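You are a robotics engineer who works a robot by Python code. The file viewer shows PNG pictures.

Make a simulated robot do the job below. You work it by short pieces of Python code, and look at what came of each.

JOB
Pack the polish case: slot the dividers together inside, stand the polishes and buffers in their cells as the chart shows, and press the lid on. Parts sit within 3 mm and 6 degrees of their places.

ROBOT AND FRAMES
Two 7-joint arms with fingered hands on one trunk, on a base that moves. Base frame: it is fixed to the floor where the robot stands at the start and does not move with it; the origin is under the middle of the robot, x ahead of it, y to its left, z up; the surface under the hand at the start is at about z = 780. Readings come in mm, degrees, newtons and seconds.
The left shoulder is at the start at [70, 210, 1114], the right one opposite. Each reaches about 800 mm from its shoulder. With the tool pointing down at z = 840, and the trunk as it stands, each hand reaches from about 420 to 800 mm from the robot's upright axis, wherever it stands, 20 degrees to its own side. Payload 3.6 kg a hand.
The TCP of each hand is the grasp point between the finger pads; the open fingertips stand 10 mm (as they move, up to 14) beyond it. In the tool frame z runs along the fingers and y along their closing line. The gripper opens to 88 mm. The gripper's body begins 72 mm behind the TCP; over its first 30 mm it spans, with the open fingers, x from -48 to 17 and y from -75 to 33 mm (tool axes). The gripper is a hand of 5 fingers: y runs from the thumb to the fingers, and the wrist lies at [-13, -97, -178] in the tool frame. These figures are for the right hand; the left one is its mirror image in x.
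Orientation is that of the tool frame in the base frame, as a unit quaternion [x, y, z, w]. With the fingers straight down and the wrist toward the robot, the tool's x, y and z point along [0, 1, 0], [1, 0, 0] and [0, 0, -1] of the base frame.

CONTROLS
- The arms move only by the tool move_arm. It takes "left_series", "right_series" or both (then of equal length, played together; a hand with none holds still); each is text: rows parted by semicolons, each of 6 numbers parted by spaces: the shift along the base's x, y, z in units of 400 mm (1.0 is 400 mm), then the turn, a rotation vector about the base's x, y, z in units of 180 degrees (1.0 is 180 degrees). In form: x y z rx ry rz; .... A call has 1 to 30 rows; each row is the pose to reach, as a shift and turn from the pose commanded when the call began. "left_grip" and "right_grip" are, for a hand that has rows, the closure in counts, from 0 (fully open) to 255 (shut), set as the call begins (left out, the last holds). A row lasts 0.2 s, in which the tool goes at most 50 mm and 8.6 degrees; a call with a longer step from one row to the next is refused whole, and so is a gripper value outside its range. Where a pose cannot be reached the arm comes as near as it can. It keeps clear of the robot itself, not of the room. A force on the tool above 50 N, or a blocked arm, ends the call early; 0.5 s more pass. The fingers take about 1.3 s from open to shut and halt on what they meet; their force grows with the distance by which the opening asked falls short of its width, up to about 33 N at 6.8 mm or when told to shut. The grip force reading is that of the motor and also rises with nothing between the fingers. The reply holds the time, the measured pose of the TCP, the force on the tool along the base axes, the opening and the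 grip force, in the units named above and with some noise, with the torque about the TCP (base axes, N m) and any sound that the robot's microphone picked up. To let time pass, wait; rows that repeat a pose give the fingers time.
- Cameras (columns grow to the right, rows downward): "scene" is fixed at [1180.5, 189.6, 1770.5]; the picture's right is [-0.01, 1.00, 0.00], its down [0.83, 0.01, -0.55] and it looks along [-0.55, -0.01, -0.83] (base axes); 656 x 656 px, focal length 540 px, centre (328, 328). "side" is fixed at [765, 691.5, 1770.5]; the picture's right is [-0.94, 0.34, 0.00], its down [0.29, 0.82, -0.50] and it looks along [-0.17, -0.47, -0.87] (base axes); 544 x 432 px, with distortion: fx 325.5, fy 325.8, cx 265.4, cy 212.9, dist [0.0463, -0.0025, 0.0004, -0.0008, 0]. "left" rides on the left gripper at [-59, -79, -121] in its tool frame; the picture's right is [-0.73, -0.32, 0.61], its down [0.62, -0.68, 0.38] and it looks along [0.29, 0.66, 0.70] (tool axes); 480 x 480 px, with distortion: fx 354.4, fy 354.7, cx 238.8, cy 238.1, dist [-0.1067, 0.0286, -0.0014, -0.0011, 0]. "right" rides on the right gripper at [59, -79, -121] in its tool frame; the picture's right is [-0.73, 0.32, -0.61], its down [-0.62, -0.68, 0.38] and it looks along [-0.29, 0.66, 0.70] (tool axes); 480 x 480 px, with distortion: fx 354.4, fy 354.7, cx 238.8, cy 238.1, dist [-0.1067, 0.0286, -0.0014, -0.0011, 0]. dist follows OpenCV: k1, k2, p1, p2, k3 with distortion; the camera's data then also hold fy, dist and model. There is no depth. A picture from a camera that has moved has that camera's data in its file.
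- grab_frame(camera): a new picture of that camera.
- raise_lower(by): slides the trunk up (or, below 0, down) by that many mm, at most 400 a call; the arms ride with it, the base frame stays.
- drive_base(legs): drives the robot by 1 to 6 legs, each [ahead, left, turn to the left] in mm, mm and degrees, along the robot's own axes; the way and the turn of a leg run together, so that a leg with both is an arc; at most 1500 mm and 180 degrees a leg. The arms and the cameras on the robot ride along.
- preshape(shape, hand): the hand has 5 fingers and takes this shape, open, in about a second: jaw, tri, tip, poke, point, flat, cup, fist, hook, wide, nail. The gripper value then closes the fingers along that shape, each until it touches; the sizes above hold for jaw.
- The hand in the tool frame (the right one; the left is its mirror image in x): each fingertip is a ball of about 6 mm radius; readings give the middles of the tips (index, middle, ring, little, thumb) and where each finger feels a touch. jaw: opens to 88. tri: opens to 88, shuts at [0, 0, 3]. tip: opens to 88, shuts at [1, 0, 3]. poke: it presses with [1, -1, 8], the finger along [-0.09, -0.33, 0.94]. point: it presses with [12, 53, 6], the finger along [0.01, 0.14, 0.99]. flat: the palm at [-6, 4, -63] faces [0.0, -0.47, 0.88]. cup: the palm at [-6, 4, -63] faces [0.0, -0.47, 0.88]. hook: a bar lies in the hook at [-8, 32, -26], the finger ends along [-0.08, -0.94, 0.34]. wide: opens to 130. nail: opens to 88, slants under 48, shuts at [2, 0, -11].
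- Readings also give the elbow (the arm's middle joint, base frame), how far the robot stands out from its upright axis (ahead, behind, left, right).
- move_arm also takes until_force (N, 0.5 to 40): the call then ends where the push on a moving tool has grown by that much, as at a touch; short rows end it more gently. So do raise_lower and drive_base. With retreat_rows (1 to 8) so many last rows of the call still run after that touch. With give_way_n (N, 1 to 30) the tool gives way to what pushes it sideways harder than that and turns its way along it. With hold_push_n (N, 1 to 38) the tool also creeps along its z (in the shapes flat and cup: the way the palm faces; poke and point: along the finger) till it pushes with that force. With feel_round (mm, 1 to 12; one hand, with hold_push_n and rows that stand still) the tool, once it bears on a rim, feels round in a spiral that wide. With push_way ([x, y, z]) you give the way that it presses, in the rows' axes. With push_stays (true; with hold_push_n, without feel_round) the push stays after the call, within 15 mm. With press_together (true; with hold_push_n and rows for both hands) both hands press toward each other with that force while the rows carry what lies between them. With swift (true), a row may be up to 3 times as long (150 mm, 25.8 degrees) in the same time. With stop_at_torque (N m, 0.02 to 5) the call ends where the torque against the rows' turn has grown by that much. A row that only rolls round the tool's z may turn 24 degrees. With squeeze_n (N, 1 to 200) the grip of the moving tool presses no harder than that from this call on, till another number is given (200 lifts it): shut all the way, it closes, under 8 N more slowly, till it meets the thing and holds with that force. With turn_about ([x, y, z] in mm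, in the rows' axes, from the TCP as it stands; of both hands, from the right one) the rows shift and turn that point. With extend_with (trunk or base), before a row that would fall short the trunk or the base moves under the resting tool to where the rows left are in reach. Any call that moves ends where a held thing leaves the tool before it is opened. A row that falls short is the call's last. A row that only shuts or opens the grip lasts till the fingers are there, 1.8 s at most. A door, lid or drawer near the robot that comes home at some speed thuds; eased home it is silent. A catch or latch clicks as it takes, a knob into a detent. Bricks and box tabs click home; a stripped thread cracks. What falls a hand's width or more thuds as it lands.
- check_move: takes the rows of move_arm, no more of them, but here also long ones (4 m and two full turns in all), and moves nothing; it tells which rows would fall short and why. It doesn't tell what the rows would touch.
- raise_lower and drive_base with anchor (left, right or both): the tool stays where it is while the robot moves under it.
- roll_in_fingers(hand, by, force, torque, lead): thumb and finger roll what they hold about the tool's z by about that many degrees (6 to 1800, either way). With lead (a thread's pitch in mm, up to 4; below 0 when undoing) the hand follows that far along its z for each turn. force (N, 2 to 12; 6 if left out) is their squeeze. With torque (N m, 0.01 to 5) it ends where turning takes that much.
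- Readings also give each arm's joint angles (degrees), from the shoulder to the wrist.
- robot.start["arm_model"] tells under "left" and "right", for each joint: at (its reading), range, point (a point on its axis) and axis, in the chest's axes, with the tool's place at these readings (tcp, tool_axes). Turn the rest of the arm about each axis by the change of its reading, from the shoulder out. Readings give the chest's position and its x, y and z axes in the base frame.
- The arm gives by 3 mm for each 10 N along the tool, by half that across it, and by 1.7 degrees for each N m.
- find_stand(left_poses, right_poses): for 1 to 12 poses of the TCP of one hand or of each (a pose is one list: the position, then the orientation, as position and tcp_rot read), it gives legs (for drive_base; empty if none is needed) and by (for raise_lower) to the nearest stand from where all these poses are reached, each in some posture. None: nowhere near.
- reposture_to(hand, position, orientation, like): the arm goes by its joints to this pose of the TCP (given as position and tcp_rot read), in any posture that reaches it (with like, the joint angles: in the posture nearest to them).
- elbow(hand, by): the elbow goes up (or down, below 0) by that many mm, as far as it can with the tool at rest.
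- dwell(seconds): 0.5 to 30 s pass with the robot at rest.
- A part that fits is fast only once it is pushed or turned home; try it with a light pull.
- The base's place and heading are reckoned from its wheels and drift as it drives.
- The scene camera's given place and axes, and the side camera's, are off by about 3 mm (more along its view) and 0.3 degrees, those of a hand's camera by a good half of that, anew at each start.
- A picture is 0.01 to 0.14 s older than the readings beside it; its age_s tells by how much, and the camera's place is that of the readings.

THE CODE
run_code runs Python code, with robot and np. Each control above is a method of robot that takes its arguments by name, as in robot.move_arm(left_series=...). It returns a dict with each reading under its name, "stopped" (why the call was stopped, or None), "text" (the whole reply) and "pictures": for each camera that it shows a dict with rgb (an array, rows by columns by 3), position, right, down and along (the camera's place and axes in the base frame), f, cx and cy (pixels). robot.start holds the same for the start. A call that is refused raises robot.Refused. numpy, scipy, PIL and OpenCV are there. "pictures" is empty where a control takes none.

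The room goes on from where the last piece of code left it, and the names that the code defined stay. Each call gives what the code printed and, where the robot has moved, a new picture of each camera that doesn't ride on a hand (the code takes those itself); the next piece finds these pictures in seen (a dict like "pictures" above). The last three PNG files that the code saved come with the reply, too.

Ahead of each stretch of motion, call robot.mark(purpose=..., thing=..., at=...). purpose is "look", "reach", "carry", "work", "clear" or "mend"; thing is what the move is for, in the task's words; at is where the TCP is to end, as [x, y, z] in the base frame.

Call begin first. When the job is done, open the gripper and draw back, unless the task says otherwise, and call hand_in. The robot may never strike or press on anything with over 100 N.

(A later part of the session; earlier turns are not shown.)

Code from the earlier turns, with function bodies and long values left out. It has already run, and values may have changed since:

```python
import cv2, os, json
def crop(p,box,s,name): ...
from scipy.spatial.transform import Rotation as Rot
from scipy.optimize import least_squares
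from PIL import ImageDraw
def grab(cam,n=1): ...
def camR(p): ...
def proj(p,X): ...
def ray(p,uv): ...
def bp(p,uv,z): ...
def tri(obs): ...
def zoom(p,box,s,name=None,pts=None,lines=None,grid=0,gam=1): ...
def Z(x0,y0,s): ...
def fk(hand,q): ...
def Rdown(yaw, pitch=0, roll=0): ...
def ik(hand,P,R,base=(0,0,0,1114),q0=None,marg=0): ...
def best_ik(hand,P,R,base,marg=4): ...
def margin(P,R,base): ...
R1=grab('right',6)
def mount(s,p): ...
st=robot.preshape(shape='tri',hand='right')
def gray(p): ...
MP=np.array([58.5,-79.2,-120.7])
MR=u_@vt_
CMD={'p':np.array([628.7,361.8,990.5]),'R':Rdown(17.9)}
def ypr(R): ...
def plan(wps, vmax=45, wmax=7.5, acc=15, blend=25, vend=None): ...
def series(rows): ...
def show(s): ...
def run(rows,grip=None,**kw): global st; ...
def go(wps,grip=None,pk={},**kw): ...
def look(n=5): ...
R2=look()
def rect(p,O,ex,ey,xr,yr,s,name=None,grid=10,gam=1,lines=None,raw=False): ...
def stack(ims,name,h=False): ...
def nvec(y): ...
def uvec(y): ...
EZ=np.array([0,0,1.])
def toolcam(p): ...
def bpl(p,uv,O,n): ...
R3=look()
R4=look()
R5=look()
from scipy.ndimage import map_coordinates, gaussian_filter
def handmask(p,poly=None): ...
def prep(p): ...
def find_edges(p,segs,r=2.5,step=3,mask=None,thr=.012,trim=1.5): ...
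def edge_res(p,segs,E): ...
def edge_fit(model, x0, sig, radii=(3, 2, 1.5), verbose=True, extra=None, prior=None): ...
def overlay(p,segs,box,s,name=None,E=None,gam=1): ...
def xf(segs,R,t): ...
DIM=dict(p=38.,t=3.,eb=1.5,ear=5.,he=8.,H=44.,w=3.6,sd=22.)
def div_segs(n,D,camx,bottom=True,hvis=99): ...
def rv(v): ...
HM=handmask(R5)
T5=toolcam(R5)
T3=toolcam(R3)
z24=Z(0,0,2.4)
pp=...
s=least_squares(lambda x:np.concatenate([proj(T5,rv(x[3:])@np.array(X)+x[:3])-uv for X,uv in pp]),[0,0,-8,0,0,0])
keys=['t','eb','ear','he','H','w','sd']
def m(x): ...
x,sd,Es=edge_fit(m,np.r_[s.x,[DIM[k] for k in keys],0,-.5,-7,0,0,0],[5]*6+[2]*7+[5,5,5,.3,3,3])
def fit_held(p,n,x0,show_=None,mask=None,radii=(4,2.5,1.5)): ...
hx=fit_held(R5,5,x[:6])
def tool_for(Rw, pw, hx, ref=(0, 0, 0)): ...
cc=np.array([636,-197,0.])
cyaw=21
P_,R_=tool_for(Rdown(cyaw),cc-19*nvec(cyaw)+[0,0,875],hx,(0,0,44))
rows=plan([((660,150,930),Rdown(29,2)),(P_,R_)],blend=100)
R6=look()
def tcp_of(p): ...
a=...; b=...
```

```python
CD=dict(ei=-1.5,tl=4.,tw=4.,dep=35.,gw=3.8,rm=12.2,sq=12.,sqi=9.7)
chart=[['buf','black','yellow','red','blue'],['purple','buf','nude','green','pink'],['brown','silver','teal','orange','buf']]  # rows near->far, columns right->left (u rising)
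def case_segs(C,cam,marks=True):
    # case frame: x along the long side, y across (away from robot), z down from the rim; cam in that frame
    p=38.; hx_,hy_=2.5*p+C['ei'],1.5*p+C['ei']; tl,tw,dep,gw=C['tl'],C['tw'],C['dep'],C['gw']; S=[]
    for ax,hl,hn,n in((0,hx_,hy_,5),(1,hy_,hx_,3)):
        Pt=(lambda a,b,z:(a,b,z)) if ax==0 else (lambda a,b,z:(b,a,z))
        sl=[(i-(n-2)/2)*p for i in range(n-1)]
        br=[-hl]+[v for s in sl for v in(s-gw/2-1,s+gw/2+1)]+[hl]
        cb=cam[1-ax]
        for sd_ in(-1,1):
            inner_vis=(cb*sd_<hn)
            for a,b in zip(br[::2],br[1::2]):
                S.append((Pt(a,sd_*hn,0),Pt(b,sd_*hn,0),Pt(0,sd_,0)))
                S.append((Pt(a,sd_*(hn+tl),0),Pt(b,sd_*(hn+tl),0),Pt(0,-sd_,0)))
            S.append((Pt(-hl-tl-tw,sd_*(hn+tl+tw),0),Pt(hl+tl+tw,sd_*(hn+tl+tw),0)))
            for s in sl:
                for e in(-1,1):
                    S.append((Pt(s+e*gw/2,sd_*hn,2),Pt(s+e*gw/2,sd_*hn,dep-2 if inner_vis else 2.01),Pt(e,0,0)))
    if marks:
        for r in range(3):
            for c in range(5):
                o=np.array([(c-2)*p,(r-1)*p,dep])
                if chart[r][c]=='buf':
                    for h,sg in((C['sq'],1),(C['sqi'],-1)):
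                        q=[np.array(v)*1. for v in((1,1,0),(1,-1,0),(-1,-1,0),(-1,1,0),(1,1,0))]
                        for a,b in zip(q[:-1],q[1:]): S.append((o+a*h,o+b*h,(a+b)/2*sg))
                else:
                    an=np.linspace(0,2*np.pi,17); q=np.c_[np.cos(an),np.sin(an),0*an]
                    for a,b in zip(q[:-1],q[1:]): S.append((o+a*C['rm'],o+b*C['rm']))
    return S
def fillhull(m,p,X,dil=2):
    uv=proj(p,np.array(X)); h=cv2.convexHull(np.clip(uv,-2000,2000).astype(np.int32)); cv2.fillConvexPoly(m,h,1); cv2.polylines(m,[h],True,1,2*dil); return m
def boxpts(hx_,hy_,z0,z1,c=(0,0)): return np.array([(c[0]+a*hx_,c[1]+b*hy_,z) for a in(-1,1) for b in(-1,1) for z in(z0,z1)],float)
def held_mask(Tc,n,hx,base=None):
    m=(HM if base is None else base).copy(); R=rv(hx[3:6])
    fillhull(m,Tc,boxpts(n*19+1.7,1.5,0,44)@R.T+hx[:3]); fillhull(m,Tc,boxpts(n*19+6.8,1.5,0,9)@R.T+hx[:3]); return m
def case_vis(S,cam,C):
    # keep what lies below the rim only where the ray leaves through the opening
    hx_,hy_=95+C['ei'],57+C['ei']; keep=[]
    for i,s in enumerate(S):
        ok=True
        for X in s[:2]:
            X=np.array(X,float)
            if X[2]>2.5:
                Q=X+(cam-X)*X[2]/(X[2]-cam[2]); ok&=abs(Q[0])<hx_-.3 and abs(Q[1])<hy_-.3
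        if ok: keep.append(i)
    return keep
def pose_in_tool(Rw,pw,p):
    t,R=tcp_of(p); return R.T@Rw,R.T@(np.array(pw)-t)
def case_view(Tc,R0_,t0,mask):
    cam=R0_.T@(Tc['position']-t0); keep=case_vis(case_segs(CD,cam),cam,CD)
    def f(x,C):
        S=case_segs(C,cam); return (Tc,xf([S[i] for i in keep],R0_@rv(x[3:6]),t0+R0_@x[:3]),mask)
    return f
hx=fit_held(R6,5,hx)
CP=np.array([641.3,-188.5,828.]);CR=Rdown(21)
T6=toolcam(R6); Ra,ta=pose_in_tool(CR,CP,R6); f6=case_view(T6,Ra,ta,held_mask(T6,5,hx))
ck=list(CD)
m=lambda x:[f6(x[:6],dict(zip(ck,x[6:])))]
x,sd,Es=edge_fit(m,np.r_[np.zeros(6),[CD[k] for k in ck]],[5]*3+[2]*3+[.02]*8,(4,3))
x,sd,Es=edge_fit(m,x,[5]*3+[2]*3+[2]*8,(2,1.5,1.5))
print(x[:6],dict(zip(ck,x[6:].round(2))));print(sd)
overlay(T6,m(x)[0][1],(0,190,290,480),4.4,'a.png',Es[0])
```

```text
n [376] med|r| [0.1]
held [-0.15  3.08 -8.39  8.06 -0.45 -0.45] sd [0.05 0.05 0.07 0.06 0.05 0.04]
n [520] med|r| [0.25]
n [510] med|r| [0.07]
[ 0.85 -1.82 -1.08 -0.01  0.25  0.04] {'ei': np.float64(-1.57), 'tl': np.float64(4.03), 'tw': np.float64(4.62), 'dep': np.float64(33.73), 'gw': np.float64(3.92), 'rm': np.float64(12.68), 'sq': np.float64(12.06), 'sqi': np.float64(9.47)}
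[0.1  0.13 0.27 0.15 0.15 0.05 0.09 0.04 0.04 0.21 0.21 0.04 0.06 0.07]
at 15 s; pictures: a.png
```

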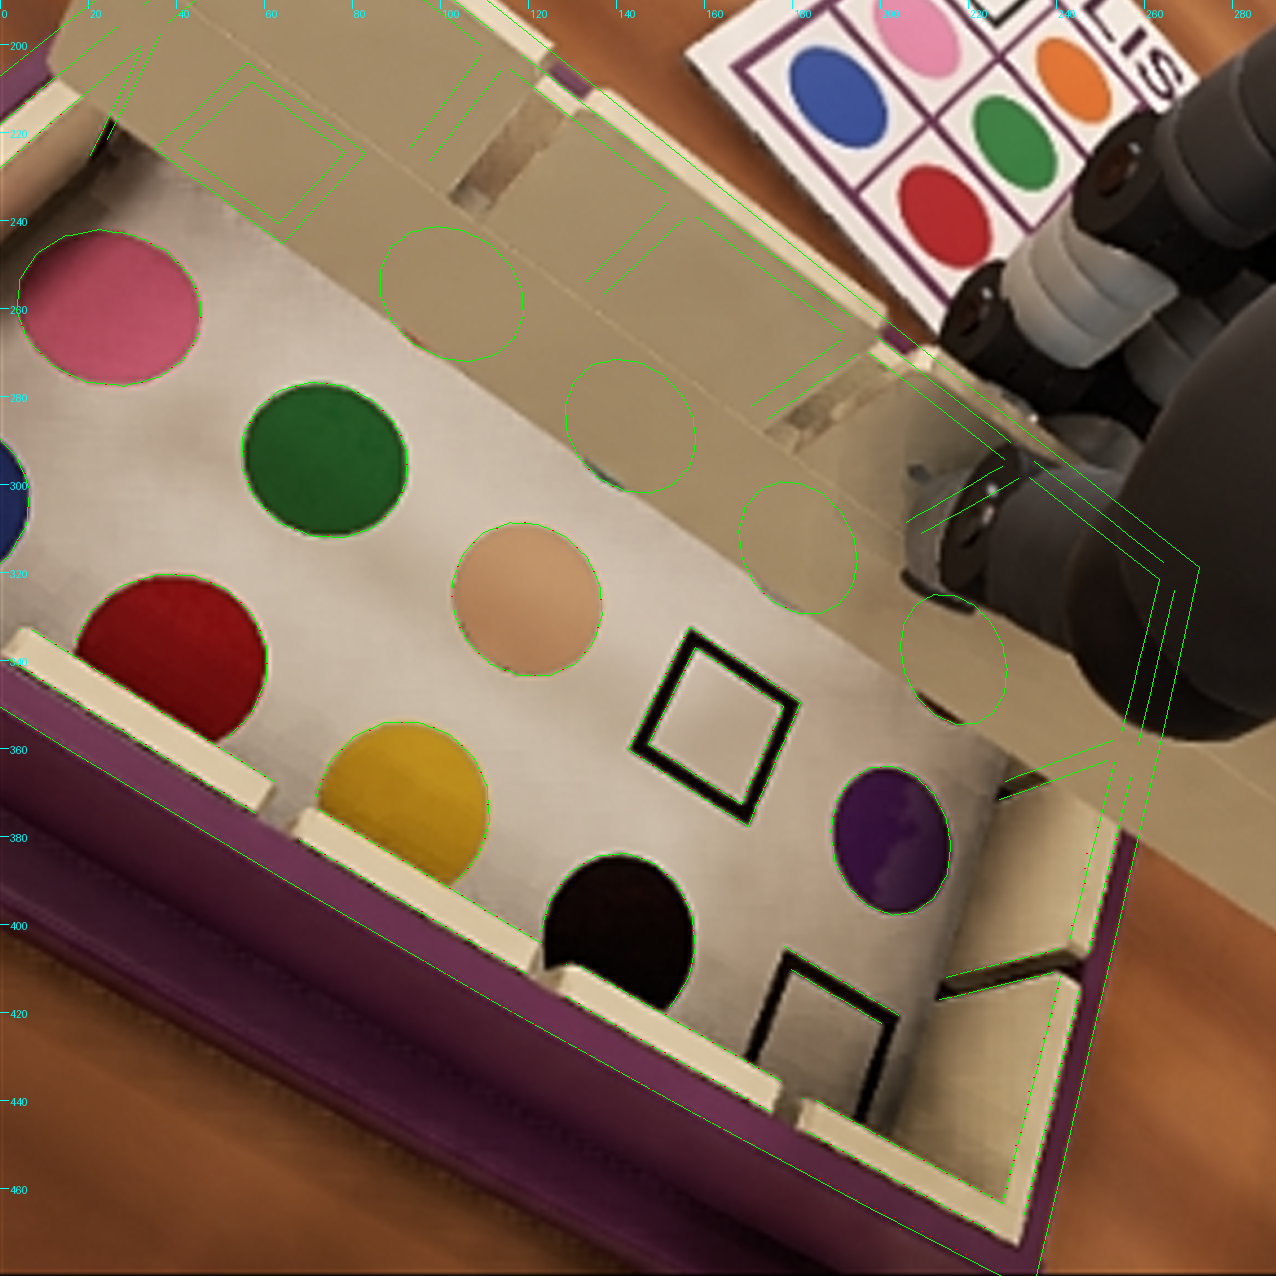

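```python
CD=dict(zip(ck,x[6:]));CD.update(ei=-1.55,gw=3.9)
def fit_case(p,mask,show_=None,radii=(5,3,1.5,1.5),update=True,box=(0,130,420,480)):
    global CP,CR
    Tc=toolcam(p); Ra,ta=pose_in_tool(CR,CP,p); f=case_view(Tc,Ra,ta,mask); m=lambda x:[f(x,CD)]
    x,sd,Es=edge_fit(m,np.zeros(6),[3]*3+[.5]*3,radii)
    if show_: overlay(Tc,m(x)[0][1],box,3.2,show_,Es[0])
    Rc,tc=Ra@rv(x[3:]),ta+Ra@x[:3]; t,R=tcp_of(p)
    print('case d',x,'sd',sd,'world',t+R@tc,ypr(R@Rc))
    if update: CP=t+R@tc; CR=Rdown(ypr(R@Rc)[0])
    return Rc,tc
def in_case(Rc,tc,hx,ref=(0,0,44),Rq=np.eye(3)):
    Rp=Rc.T@rv(hx[3:6]); pp_=Rc.T@(rv(hx[3:6])@np.array(ref,float)+hx[:3]-tc)
    print('part in case',pp_,'rot',np.degrees(Rot.from_matrix(Rq.T@Rp).as_rotvec())); return Rp,pp_
def aim(p,Rc,tc,hx,pos,ref=(0,0,44),Rq=np.eye(3)):
    # commanded tool pose that puts the part's point ref at pos (case frame) with axes Rq
    Rn=Rc@Rq@rv(hx[3:6]).T; tn=tc+Rc@np.array(pos,float)-Rn@(rv(hx[3:6])@np.array(ref,float)+hx[:3])
    t,R=tcp_of(p); c,Rc_=p['cmd']
    return c+R@tn, R@Rn@R.T@Rc_
CP=CP+CR@x[:3]
Rc,tc=fit_case(R6,held_mask(T6,5,hx)); in_case(Rc,tc,hx)
tg=aim(R6,Rc,tc,hx,(0,-19,-4)); print(tg[0],ypr(tg[1]))
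go([tg],pk=dict(vmax=20,acc=8))
R7=look(); hx=fit_held(R7,5,hx); Rc,tc=fit_case(R7,held_mask(toolcam(R7),5,hx),'a.png'); in_case(Rc,tc,hx); print(tcp_of(R7)[0])
zoom(R7,(0,130,420,480),3.2,'b.png')
```

```text
n [510] med|r| [0.07]
case d [0.01 0.03 0.04 0.   0.23 0.05] sd [0.09 0.05 0.12 0.05 0.14 0.05] world [ 639.32 -188.34  829.04] [20.95 -0.    0.23]
part in case [-10.33 -25.73 -50.57] rot [ 0.89 -0.33 -0.47]
[ 618.8  -192.71  863.8 ] [20.24  8.42  0.81]
t 16.2 stop None | pos [617.7, -195.2, 865.7] cmd [ 618.8  -192.71  863.8 ] ypr [20.38  8.17  0.51] cmd [20.24  8.42  0.81] 
   F [0.3, -0.3, -0.2] M [0.03, -0.02, -0.01] w 0.0 gf 33.0 q [107.0, 117.7, -115.6, 112.0, 86.0, -38.5, -9.5]
    {'right_touch': [[6.5, 1.8, 3.4], [-7.2, 1.4, 1.7], None, None, [-0.6, -1.1, 2.5]], "right joints allow a turn about the tool's z of": [70.0, -80.0]}
n [368] med|r| [0.12]
held [-0.18  3.22 -8.42  8.57 -0.32 -0.78] sd [0.05 0.05 0.08 0.06 0.05 0.04]
n [698] med|r| [0.11]
case d [ 0.42  0.82  0.2   0.05  0.08 -0.03] sd [0.04 0.03 0.05 0.04 0.06 0.03] world [ 639.93 -187.66  828.83] [20.98 -0.05  0.08]
part in case [  1.18 -20.94  -1.59] rot [ 0.41  0.06 -0.37]
[ 618.36 -194.49  865.65]
at 16 s; pictures: scene, side, a.png, b.png
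```

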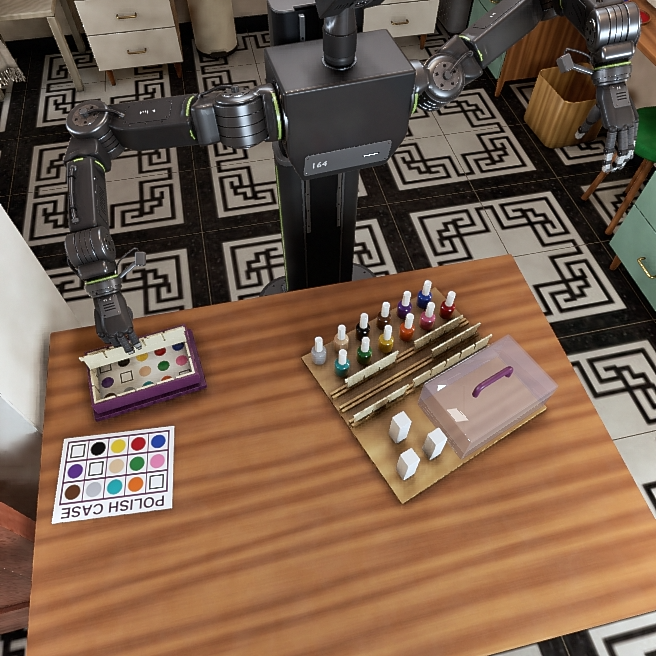

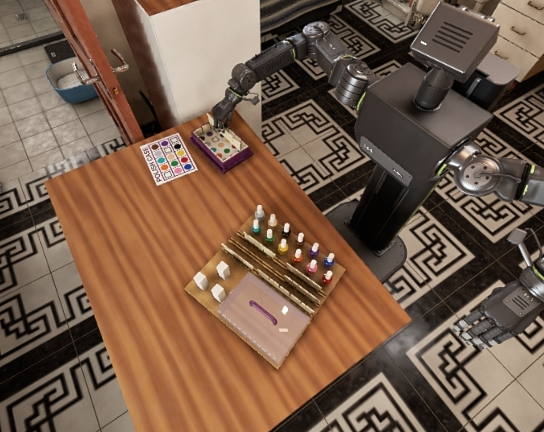

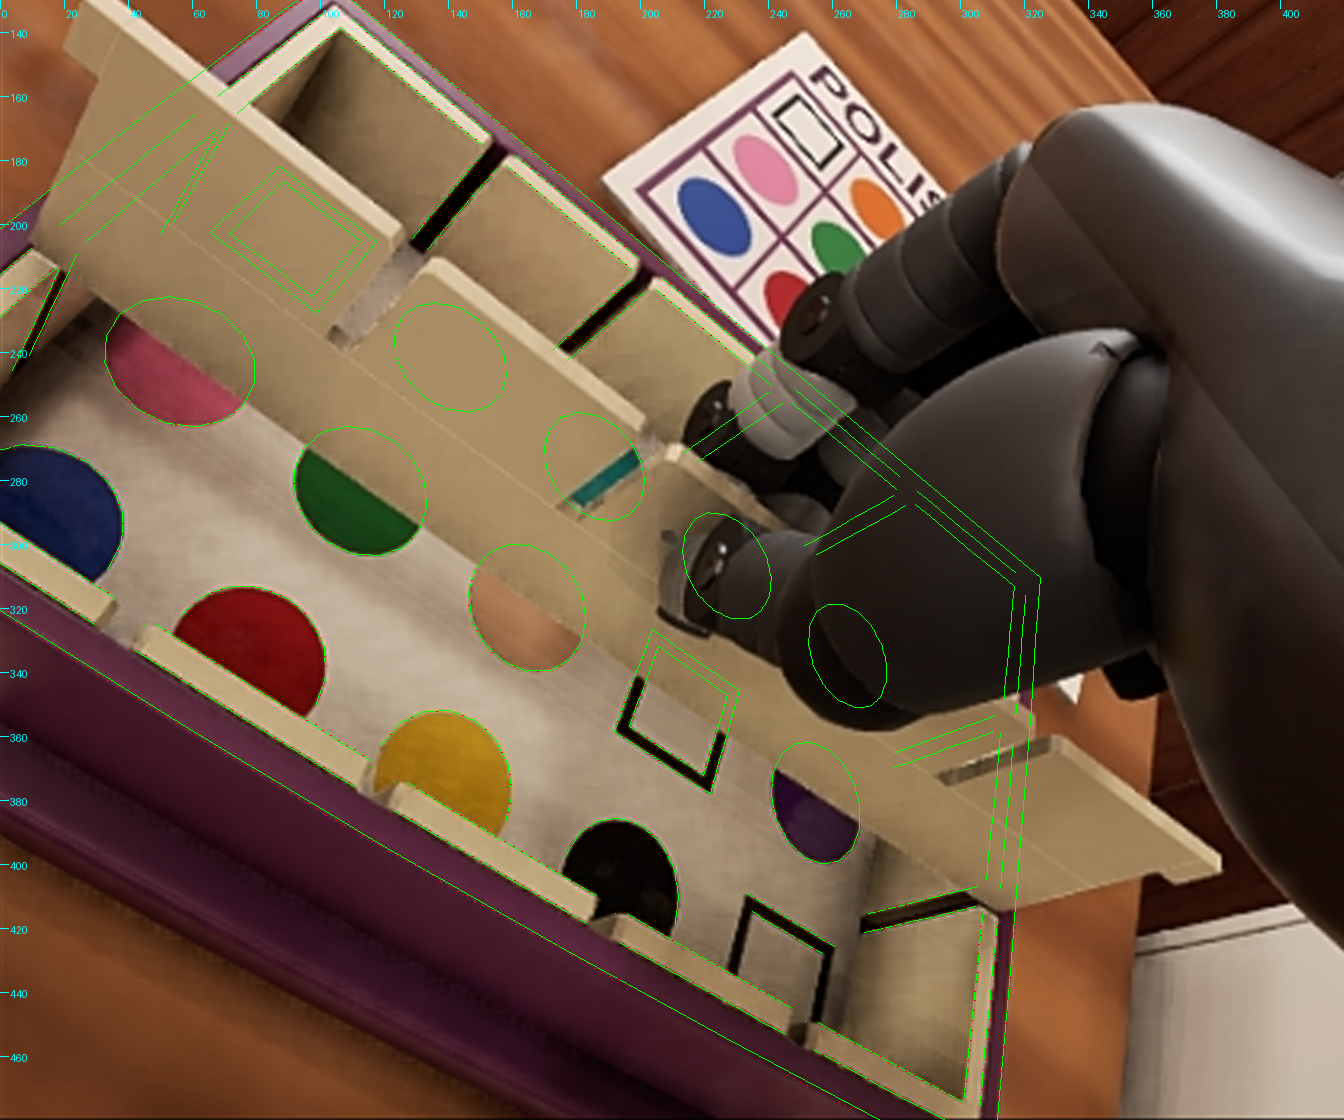

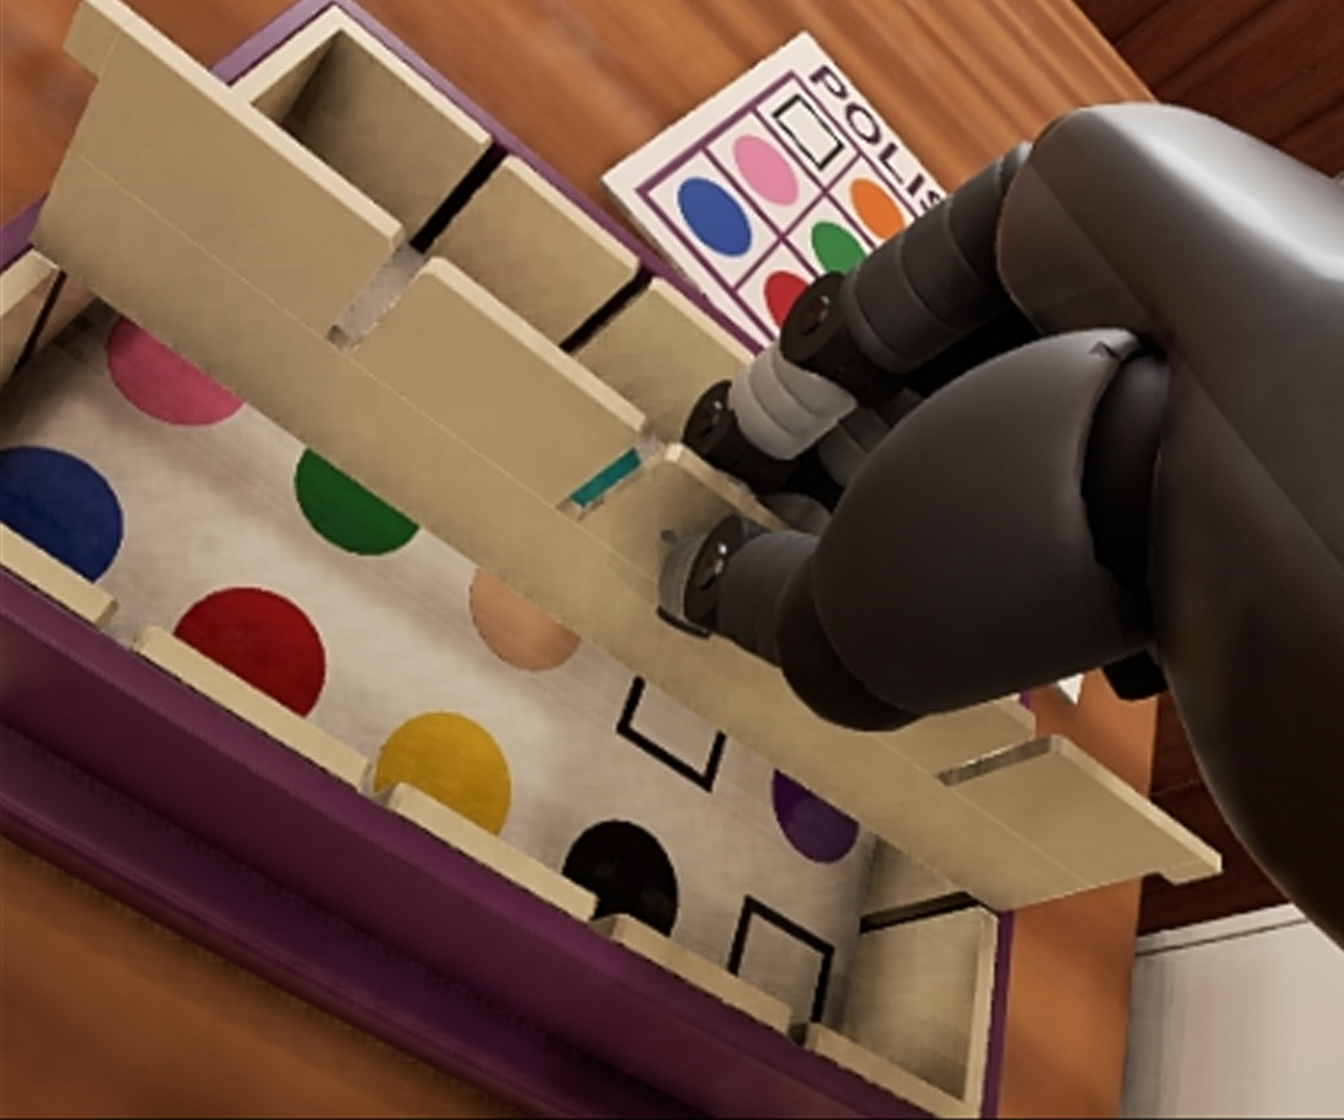

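```python
def meas(n,show_=None,Rq=np.eye(3),extra_mask=None):
    global hx,Rc,tc,RL
    RL=look(); hx=fit_held(RL,n,hx); mk=held_mask(toolcam(RL),n,hx)
    if extra_mask: mk=extra_mask(RL,mk)
    Rc,tc=fit_case(RL,mk,show_); r=in_case(Rc,tc,hx,Rq=Rq); print('tcp',tcp_of(RL)[0]-CMD['p']); return r
tg=aim(R7,Rc,tc,hx,(0,-19,-1.8))
run([tg,tg])
meas(5)
stack([zoom(RL,(0,180,50,240),10),zoom(RL,(280,385,340,445),10)],'a.png',True)
```

```text
t 16.6 stop None | pos [619.4, -195.3, 865.4] cmd [ 620.78 -193.17  864.  ] ypr [19.94  8.79  0.84] cmd [19.88  8.83  0.75] 
   F [-0.2, 0.6, -0.3] M [-0.01, 0.02, -0.03] w 0.0 gf 33.3 q [107.1, 117.9, -115.8, 112.0, 85.9, -38.0, -9.1]
    {'right_touch': [[7.6, 2.9, 3.0], [-7.1, 2.5, 2.2], None, None, [-0.5, -1.1, 2.2]], "right joints allow a turn about the tool's z of": [70.0, -80.0]}
n [370] med|r| [0.12]
held [-0.08  3.21 -8.35  8.57 -0.47 -0.43] sd [0.05 0.05 0.08 0.06 0.05 0.04]
n [693] med|r| [0.1]
case d [-0.33 -0.24 -0.46 -0.04  0.14  0.08] sd [0.04 0.03 0.05 0.04 0.06 0.03] world [ 639.83 -188.05  829.29] [20.9   0.04  0.14]
part in case [  1.21 -20.    -1.72] rot [-0.08  0.23  0.47]
tcp [-1.92 -1.65  2.27]
at 17 s; pictures: scene, side, a.png
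```

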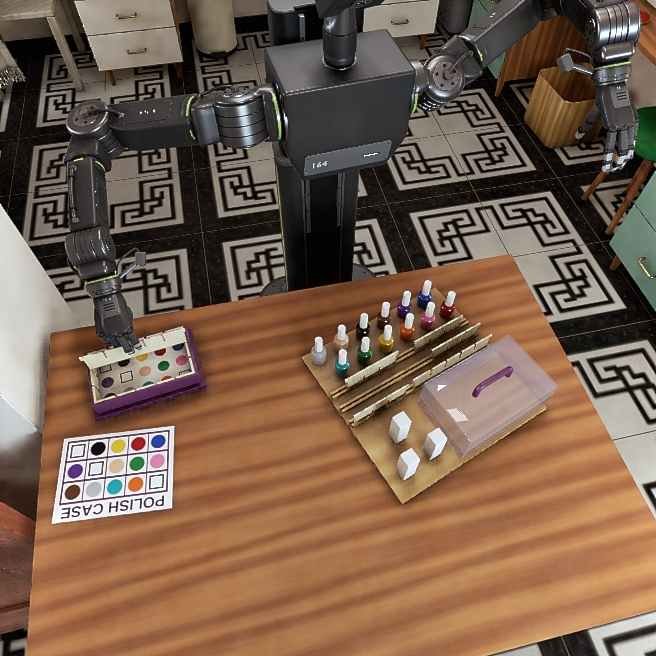

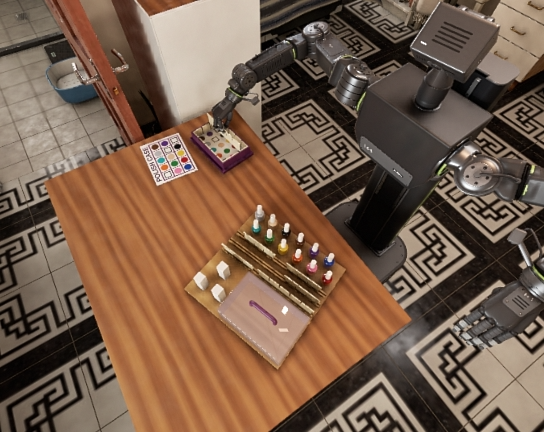

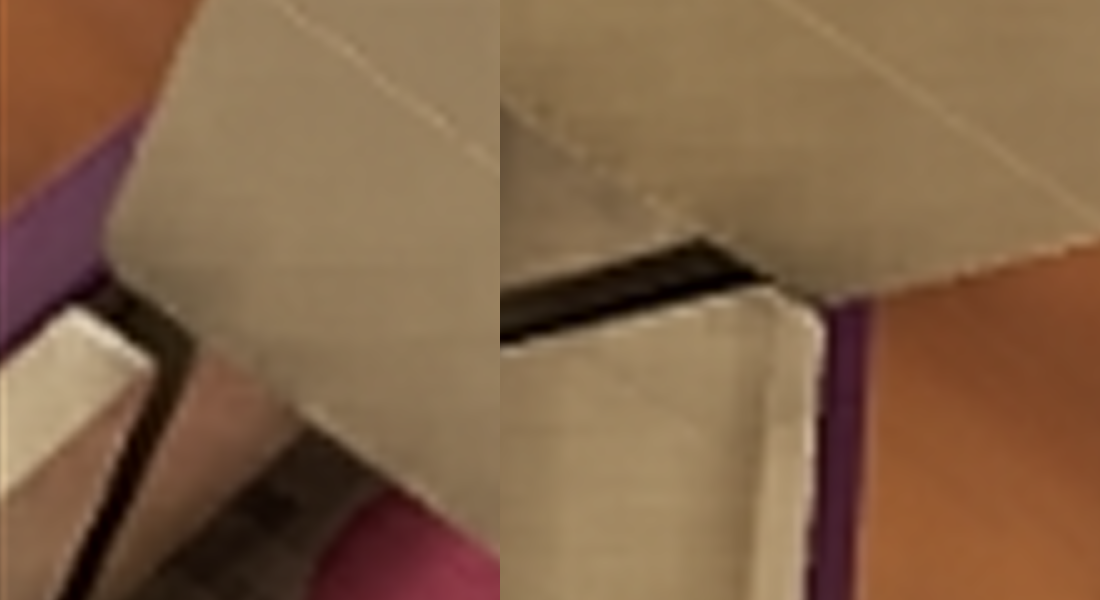

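```python
meas(5)
st=robot.dwell(seconds=0.5); show(st)
meas(5)
```

```text
n [370] med|r| [0.12]
held [-0.08  3.21 -8.35  8.57 -0.47 -0.43] sd [0.05 0.05 0.08 0.06 0.05 0.04]
n [693] med|r| [0.1]
case d [-0.    0.   -0.   -0.04  0.14  0.  ] sd [0.04 0.03 0.05 0.04 0.06 0.03] world [ 639.83 -188.05  829.29] [20.9   0.04  0.14]
part in case [  1.21 -20.    -1.72] rot [-0.08  0.23  0.46]
tcp [-1.92 -1.65  2.27]
t 17.1 stop None | pos [619.5, -195.3, 865.5] cmd [ 620.78 -193.17  864.  ] ypr [19.79  8.86  0.76] cmd [19.88  8.83  0.75] 
   F [-0.3, -0.3, -0.5] M [-0.02, -0.01, 0.02] w 0.0 gf 33.3 q [107.2, 117.9, -115.8, 112.1, 85.9, -37.9, -9.0]
    {'right_mean force': [0.37, 0.18, -0.52], 'right_touch': [[7.1, 1.8, 3.2], [-7.4, 2.8, 1.7], None, None, [-0.3, -0.6, 2.1]]}
n [370] med|r| [0.11]
held [-0.07  3.19 -8.38  8.57 -0.48 -0.42] sd [0.05 0.05 0.08 0.06 0.05 0.04]
n [700] med|r| [0.11]
case d [ 0.02 -0.01  0.12 -0.03  0.12  0.  ] sd [0.04 0.03 0.05 0.04 0.06 0.03] world [ 639.81 -188.04  829.17] [20.9   0.03  0.12]
part in case [  1.17 -19.85  -1.88] rot [-0.18  0.26  0.51]
tcp [-1.8  -1.64  2.29]
at 17 s; pictures: scene, side
```

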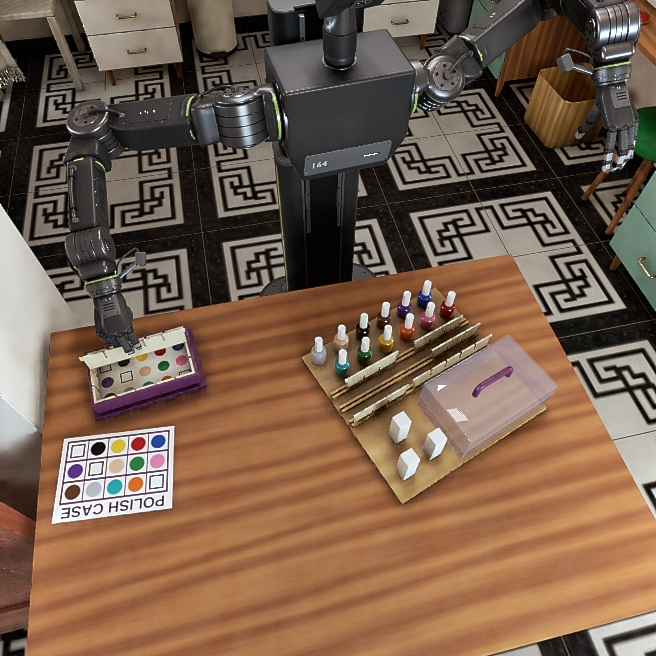

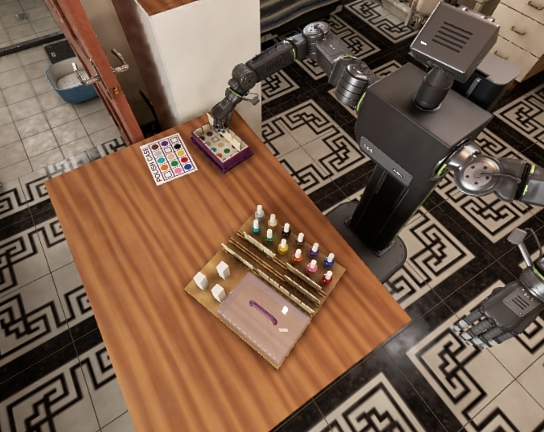

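```python
tg=aim(RL,Rc,tc,hx,(0,-19,-0.8))
run([tg,tg])
meas(5)
stack([zoom(RL,(0,180,50,240),10),zoom(RL,(280,385,340,445),10)],'a.png',True)
```

```text
t 17.7 stop None | pos [620.8, -196.7, 864.2] cmd [ 622.04 -193.78  862.92] ypr [20.39  8.65  0.42] cmd [20.43  8.65  0.48] 
   F [0.0, 0.3, -1.1] M [0.03, -0.02, -0.03] w 0.0 gf 33.2 q [107.1, 117.5, -116.1, 111.5, 86.3, -37.7, -10.0]
    {'right_touch': [[7.2, 1.6, 3.1], [-6.6, 1.3, 2.0], None, None, [0.0, -1.0, 2.4]], "right joints allow a turn about the tool's z of": [80.0, -80.0]}
n [376] med|r| [0.12]
held [-0.08  3.2  -8.37  8.55 -0.47 -0.44] sd [0.05 0.06 0.08 0.06 0.05 0.04]
n [701] med|r| [0.1]
case d [-1.77  0.17  0.29 -0.03  0.05 -0.06] sd [0.04 0.03 0.05 0.04 0.06 0.03] world [ 640.6  -189.63  828.89] [20.96  0.03  0.05]
part in case [ -0.91 -18.83  -0.24] rot [-0.01 -0.14  0.04]
tcp [-0.58 -3.91  1.44]
at 18 s; pictures: scene, side, a.png
```

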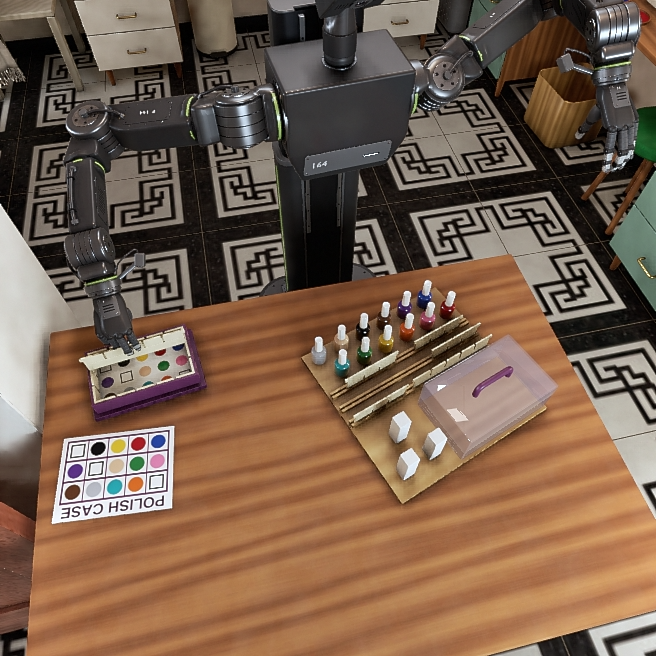

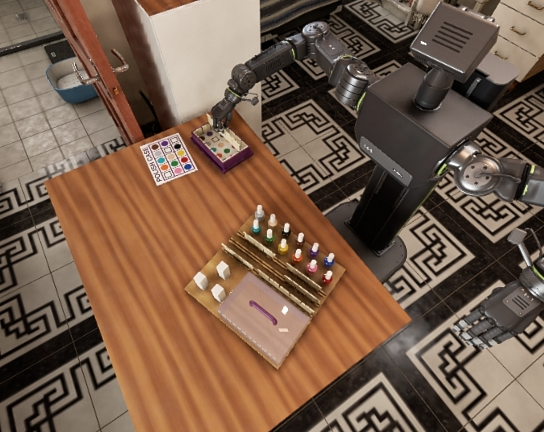

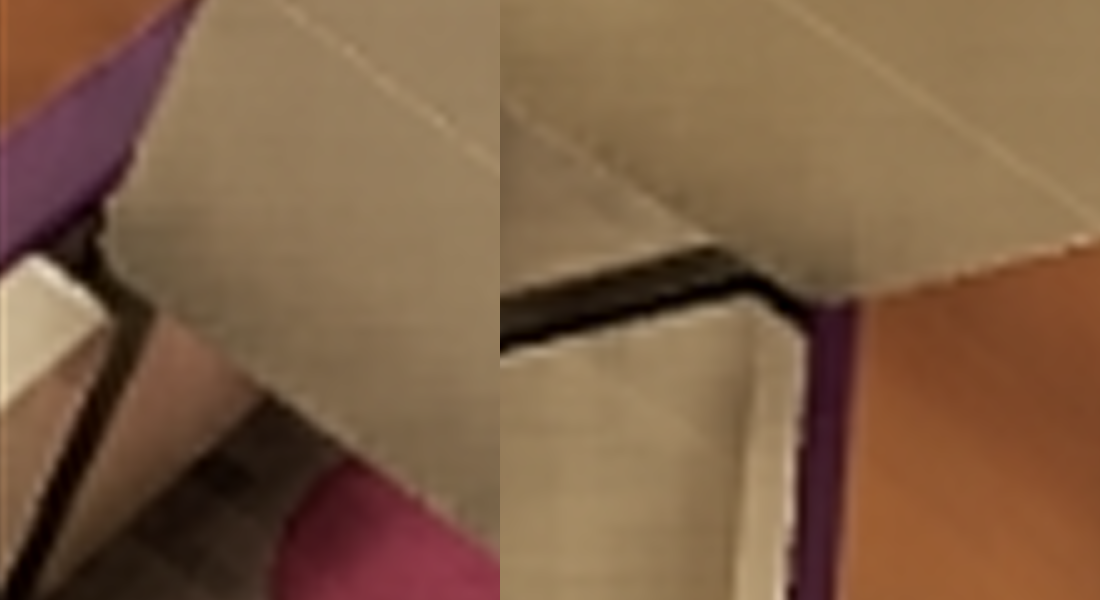

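```python
robot.mark(purpose="work",thing="long divider",at=[622,-193,828])
rows=[aim(RL,Rc,tc,hx,(0,-19,z)) for z in (-.2,1,3,5)]
run(rows,until_force=4)
meas(5)
stack([zoom(RL,(0,170,60,240),9),zoom(RL,(280,375,350,445),9)],'a.png',True)
```

```text
t 18.9 stop None | pos [621.8, -194.8, 859.0] cmd [ 621.59 -193.07  857.68] ypr [20.39  8.65  0.42] cmd [20.45  8.64  0.62] 
   F [-0.8, -0.9, -0.2] M [-0.07, 0.01, 0.0] w 0.0 gf 32.9 q [106.9, 117.1, -117.0, 111.4, 85.7, -36.7, -9.6]
    {'right_touch': [[7.7, 1.8, 3.5], [-7.2, 2.6, 1.8], None, None, [-0.2, -1.2, 2.4]], "right joints allow a turn about the tool's z of": [80.0, -80.0]}
n [372] med|r| [0.12]
held [-0.12  3.42 -8.33  9.68 -0.54 -0.41] sd [0.05 0.05 0.07 0.06 0.05 0.04]
n [717] med|r| [0.11]
case d [ 1.42  0.08  0.3  -0.02  0.09  0.1 ] sd [0.04 0.03 0.04 0.04 0.05 0.03] world [ 640.17 -188.28  828.59] [20.86  0.02  0.09]
part in case [  0.34 -18.81   4.54] rot [ 1.14 -0.23  0.03]
tcp [-0.42 -1.75  1.62]
at 19 s; pictures: scene, side, a.png
```

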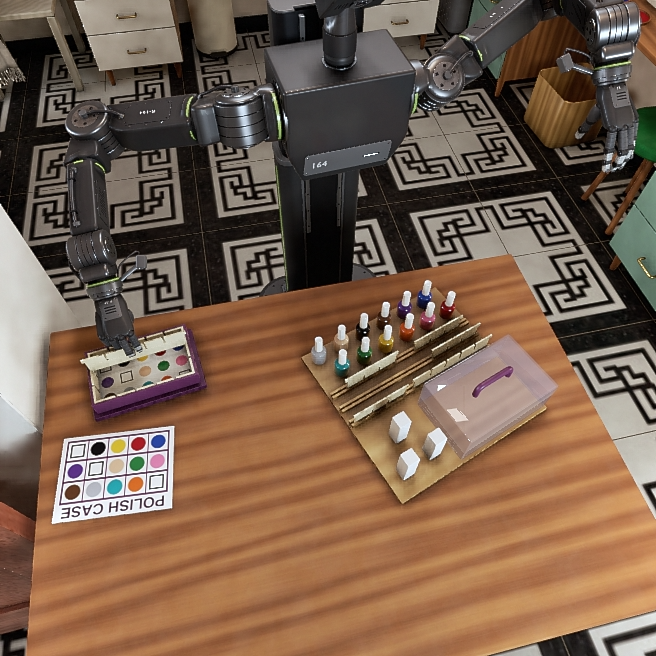

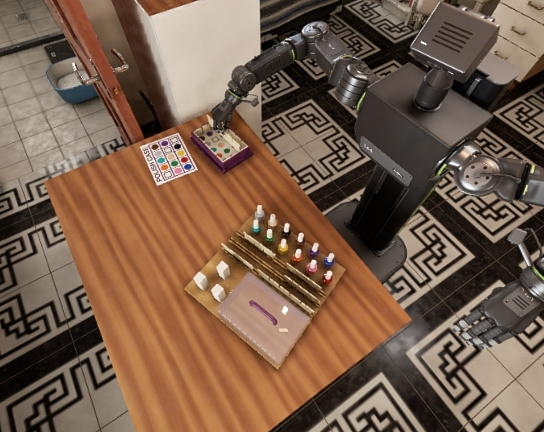

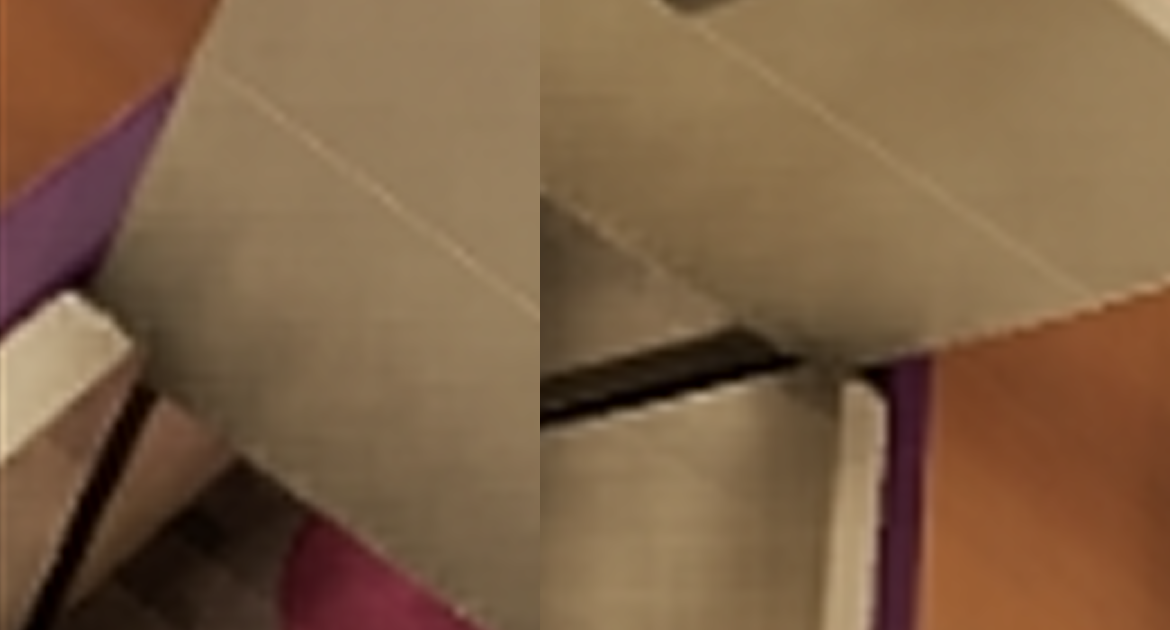

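```python
def rel_rows(ds,R=None): return [(CMD['p']+np.array(d,float),CMD['R'] if R is None else R) for d in ds]
cy=ypr(CR)[0]; d0=-0.85*nvec(cy)-0.2*uvec(cy)
run(rel_rows([d0*min(1,(i+1)/2)-EZ*z for i,z in enumerate((3,7,12,17,21,25,28,30,31.5,33))]),until_force=5)
RL=look()
def fit_seated(p,n,hx,hvis,show_=None,mask=None):
    Tc=toolcam(p); m=lambda x:[(Tc,xf(div_segs(n,DIM,58,False,hvis),rv(x[3:6]),x[:3]),HM if mask is None else mask)]
    x,sd,Es=edge_fit(m,hx,[5]*6,(4,2.5,1.5)); print('held',x)
    if show_: overlay(Tc,m(x)[0][1],(0,100,420,480),3,show_,Es[0])
    return x
hx=fit_seated(RL,5,hx,12,'a.png'); Rc,tc=fit_case(RL,held_mask(toolcam(RL),5,hx)); in_case(Rc,tc,hx)
```

```text
t 21.6 stop stopped in row 10 (right hand): the force on the tool changed by as much as was asked; the commanded pose now lies on the row's line, as far along as the tool got | pos [620.0, -193.4, 828.9] cmd [ 620.  -193.4  828.9] ypr [20.39  8.65  0.42] cmd [20.39  8.65  0.42] 
   F [0.2, -0.8, 2.5] M [0.0, 0.03, 0.02] w 0.0 gf 33.2 q [108.1, 116.2, -123.5, 109.3, 84.7, -31.5, -10.6]
    {'right_touch': [[7.3, 2.4, 2.6], [-7.5, 2.7, 1.8], None, None, [0.7, -0.8, 1.8]], "right joints allow a turn about the tool's z of": [0.0, -90.0], 'stopped in row 10 (right hand)': "the force on the tool changed by as much as was asked; the commanded pose now lies on the row's line, as far along as the tool got"}
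n [227] med|r| [0.08]
held [-0.45  3.2  -8.65  8.87 -0.2  -0.51]
n [864] med|r| [0.14]
case d [-0.66  1.41  0.47  0.02  0.05 -0.07] sd [0.04 0.03 0.04 0.03 0.04 0.03] world [ 641.73 -188.39  828.12] [20.93 -0.02  0.05]
part in case [  0.64 -19.02  33.59] rot [ 0.21  0.06 -0.09]
at 22 s; pictures: scene, side, a.png
```

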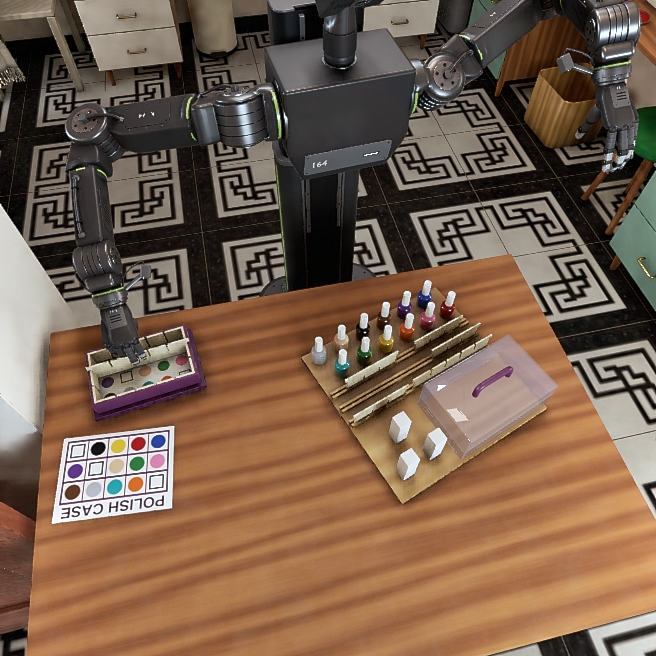

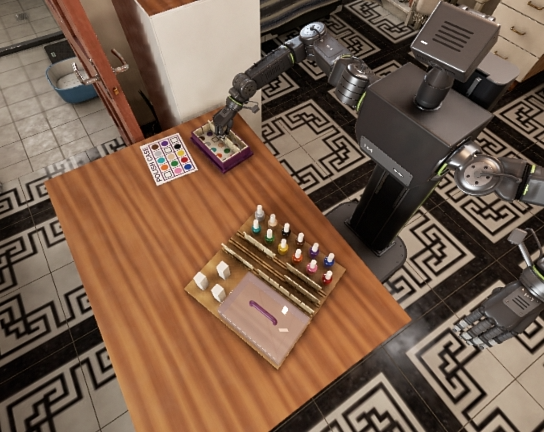

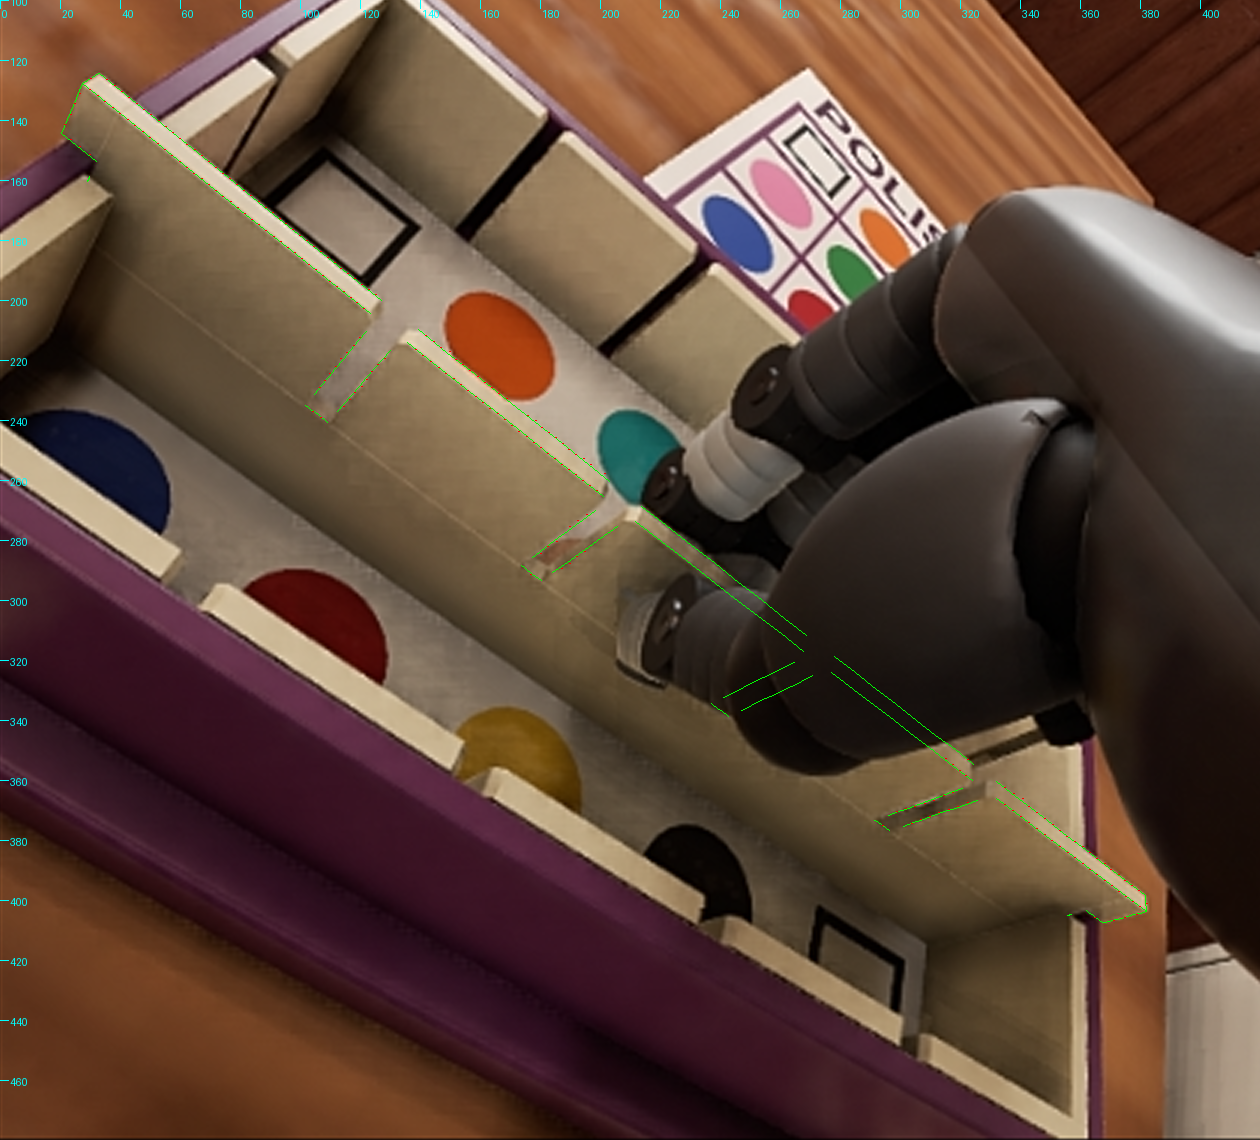

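```python
run(rel_rows([-0.8*uvec(cy)+0.4*EZ]*2))
RL=look(); hx=fit_seated(RL,5,hx,12); Rc,tc=fit_case(RL,held_mask(toolcam(RL),5,hx)); in_case(Rc,tc,hx)
def enh(p,lo=60,hi=210):
    q=dict(p); q['rgb']=np.clip((p['rgb'].astype(float)-lo)*255/(hi-lo),0,255).astype(np.uint8); q.pop('lin',None); return q
zoom(enh(R1),(0,20,240,320),4,'a.png',grid=10)
zoom(enh(R2),(0,0,280,240),4.2,'b.png',grid=10)
```

```text
t 22.0 stop None | pos [619.6, -195.9, 829.6] cmd [ 620.28 -194.15  829.3 ] ypr [20.39  8.65  0.42] cmd [20.39  8.65  0.42] 
   F [-0.7, -0.3, 1.7] M [0.0, -0.03, 0.01] w 0.0 gf 33.2 q [108.1, 116.2, -123.4, 109.1, 85.0, -31.5, -10.9]
    {'right_touch': [[6.7, 2.2, 3.1], [-7.7, 1.8, 2.2], None, None, [-0.4, -0.6, 1.5]], "right joints allow a turn about the tool's z of": [0.0, -90.0]}
n [226] med|r| [0.09]
held [-0.26  3.23 -8.5   8.62 -0.31 -0.42]
n [875] med|r| [0.15]
case d [ 0.58 -0.41 -0.64  0.05  0.07 -0.02] sd [0.04 0.03 0.04 0.03 0.04 0.03] world [ 641.14 -188.    828.76] [20.94 -0.05  0.07]
part in case [  0.15 -18.81  33.68] rot [ 0.01 -0.01 -0.  ]
at 22 s; pictures: scene, side, a.png, b.png
```

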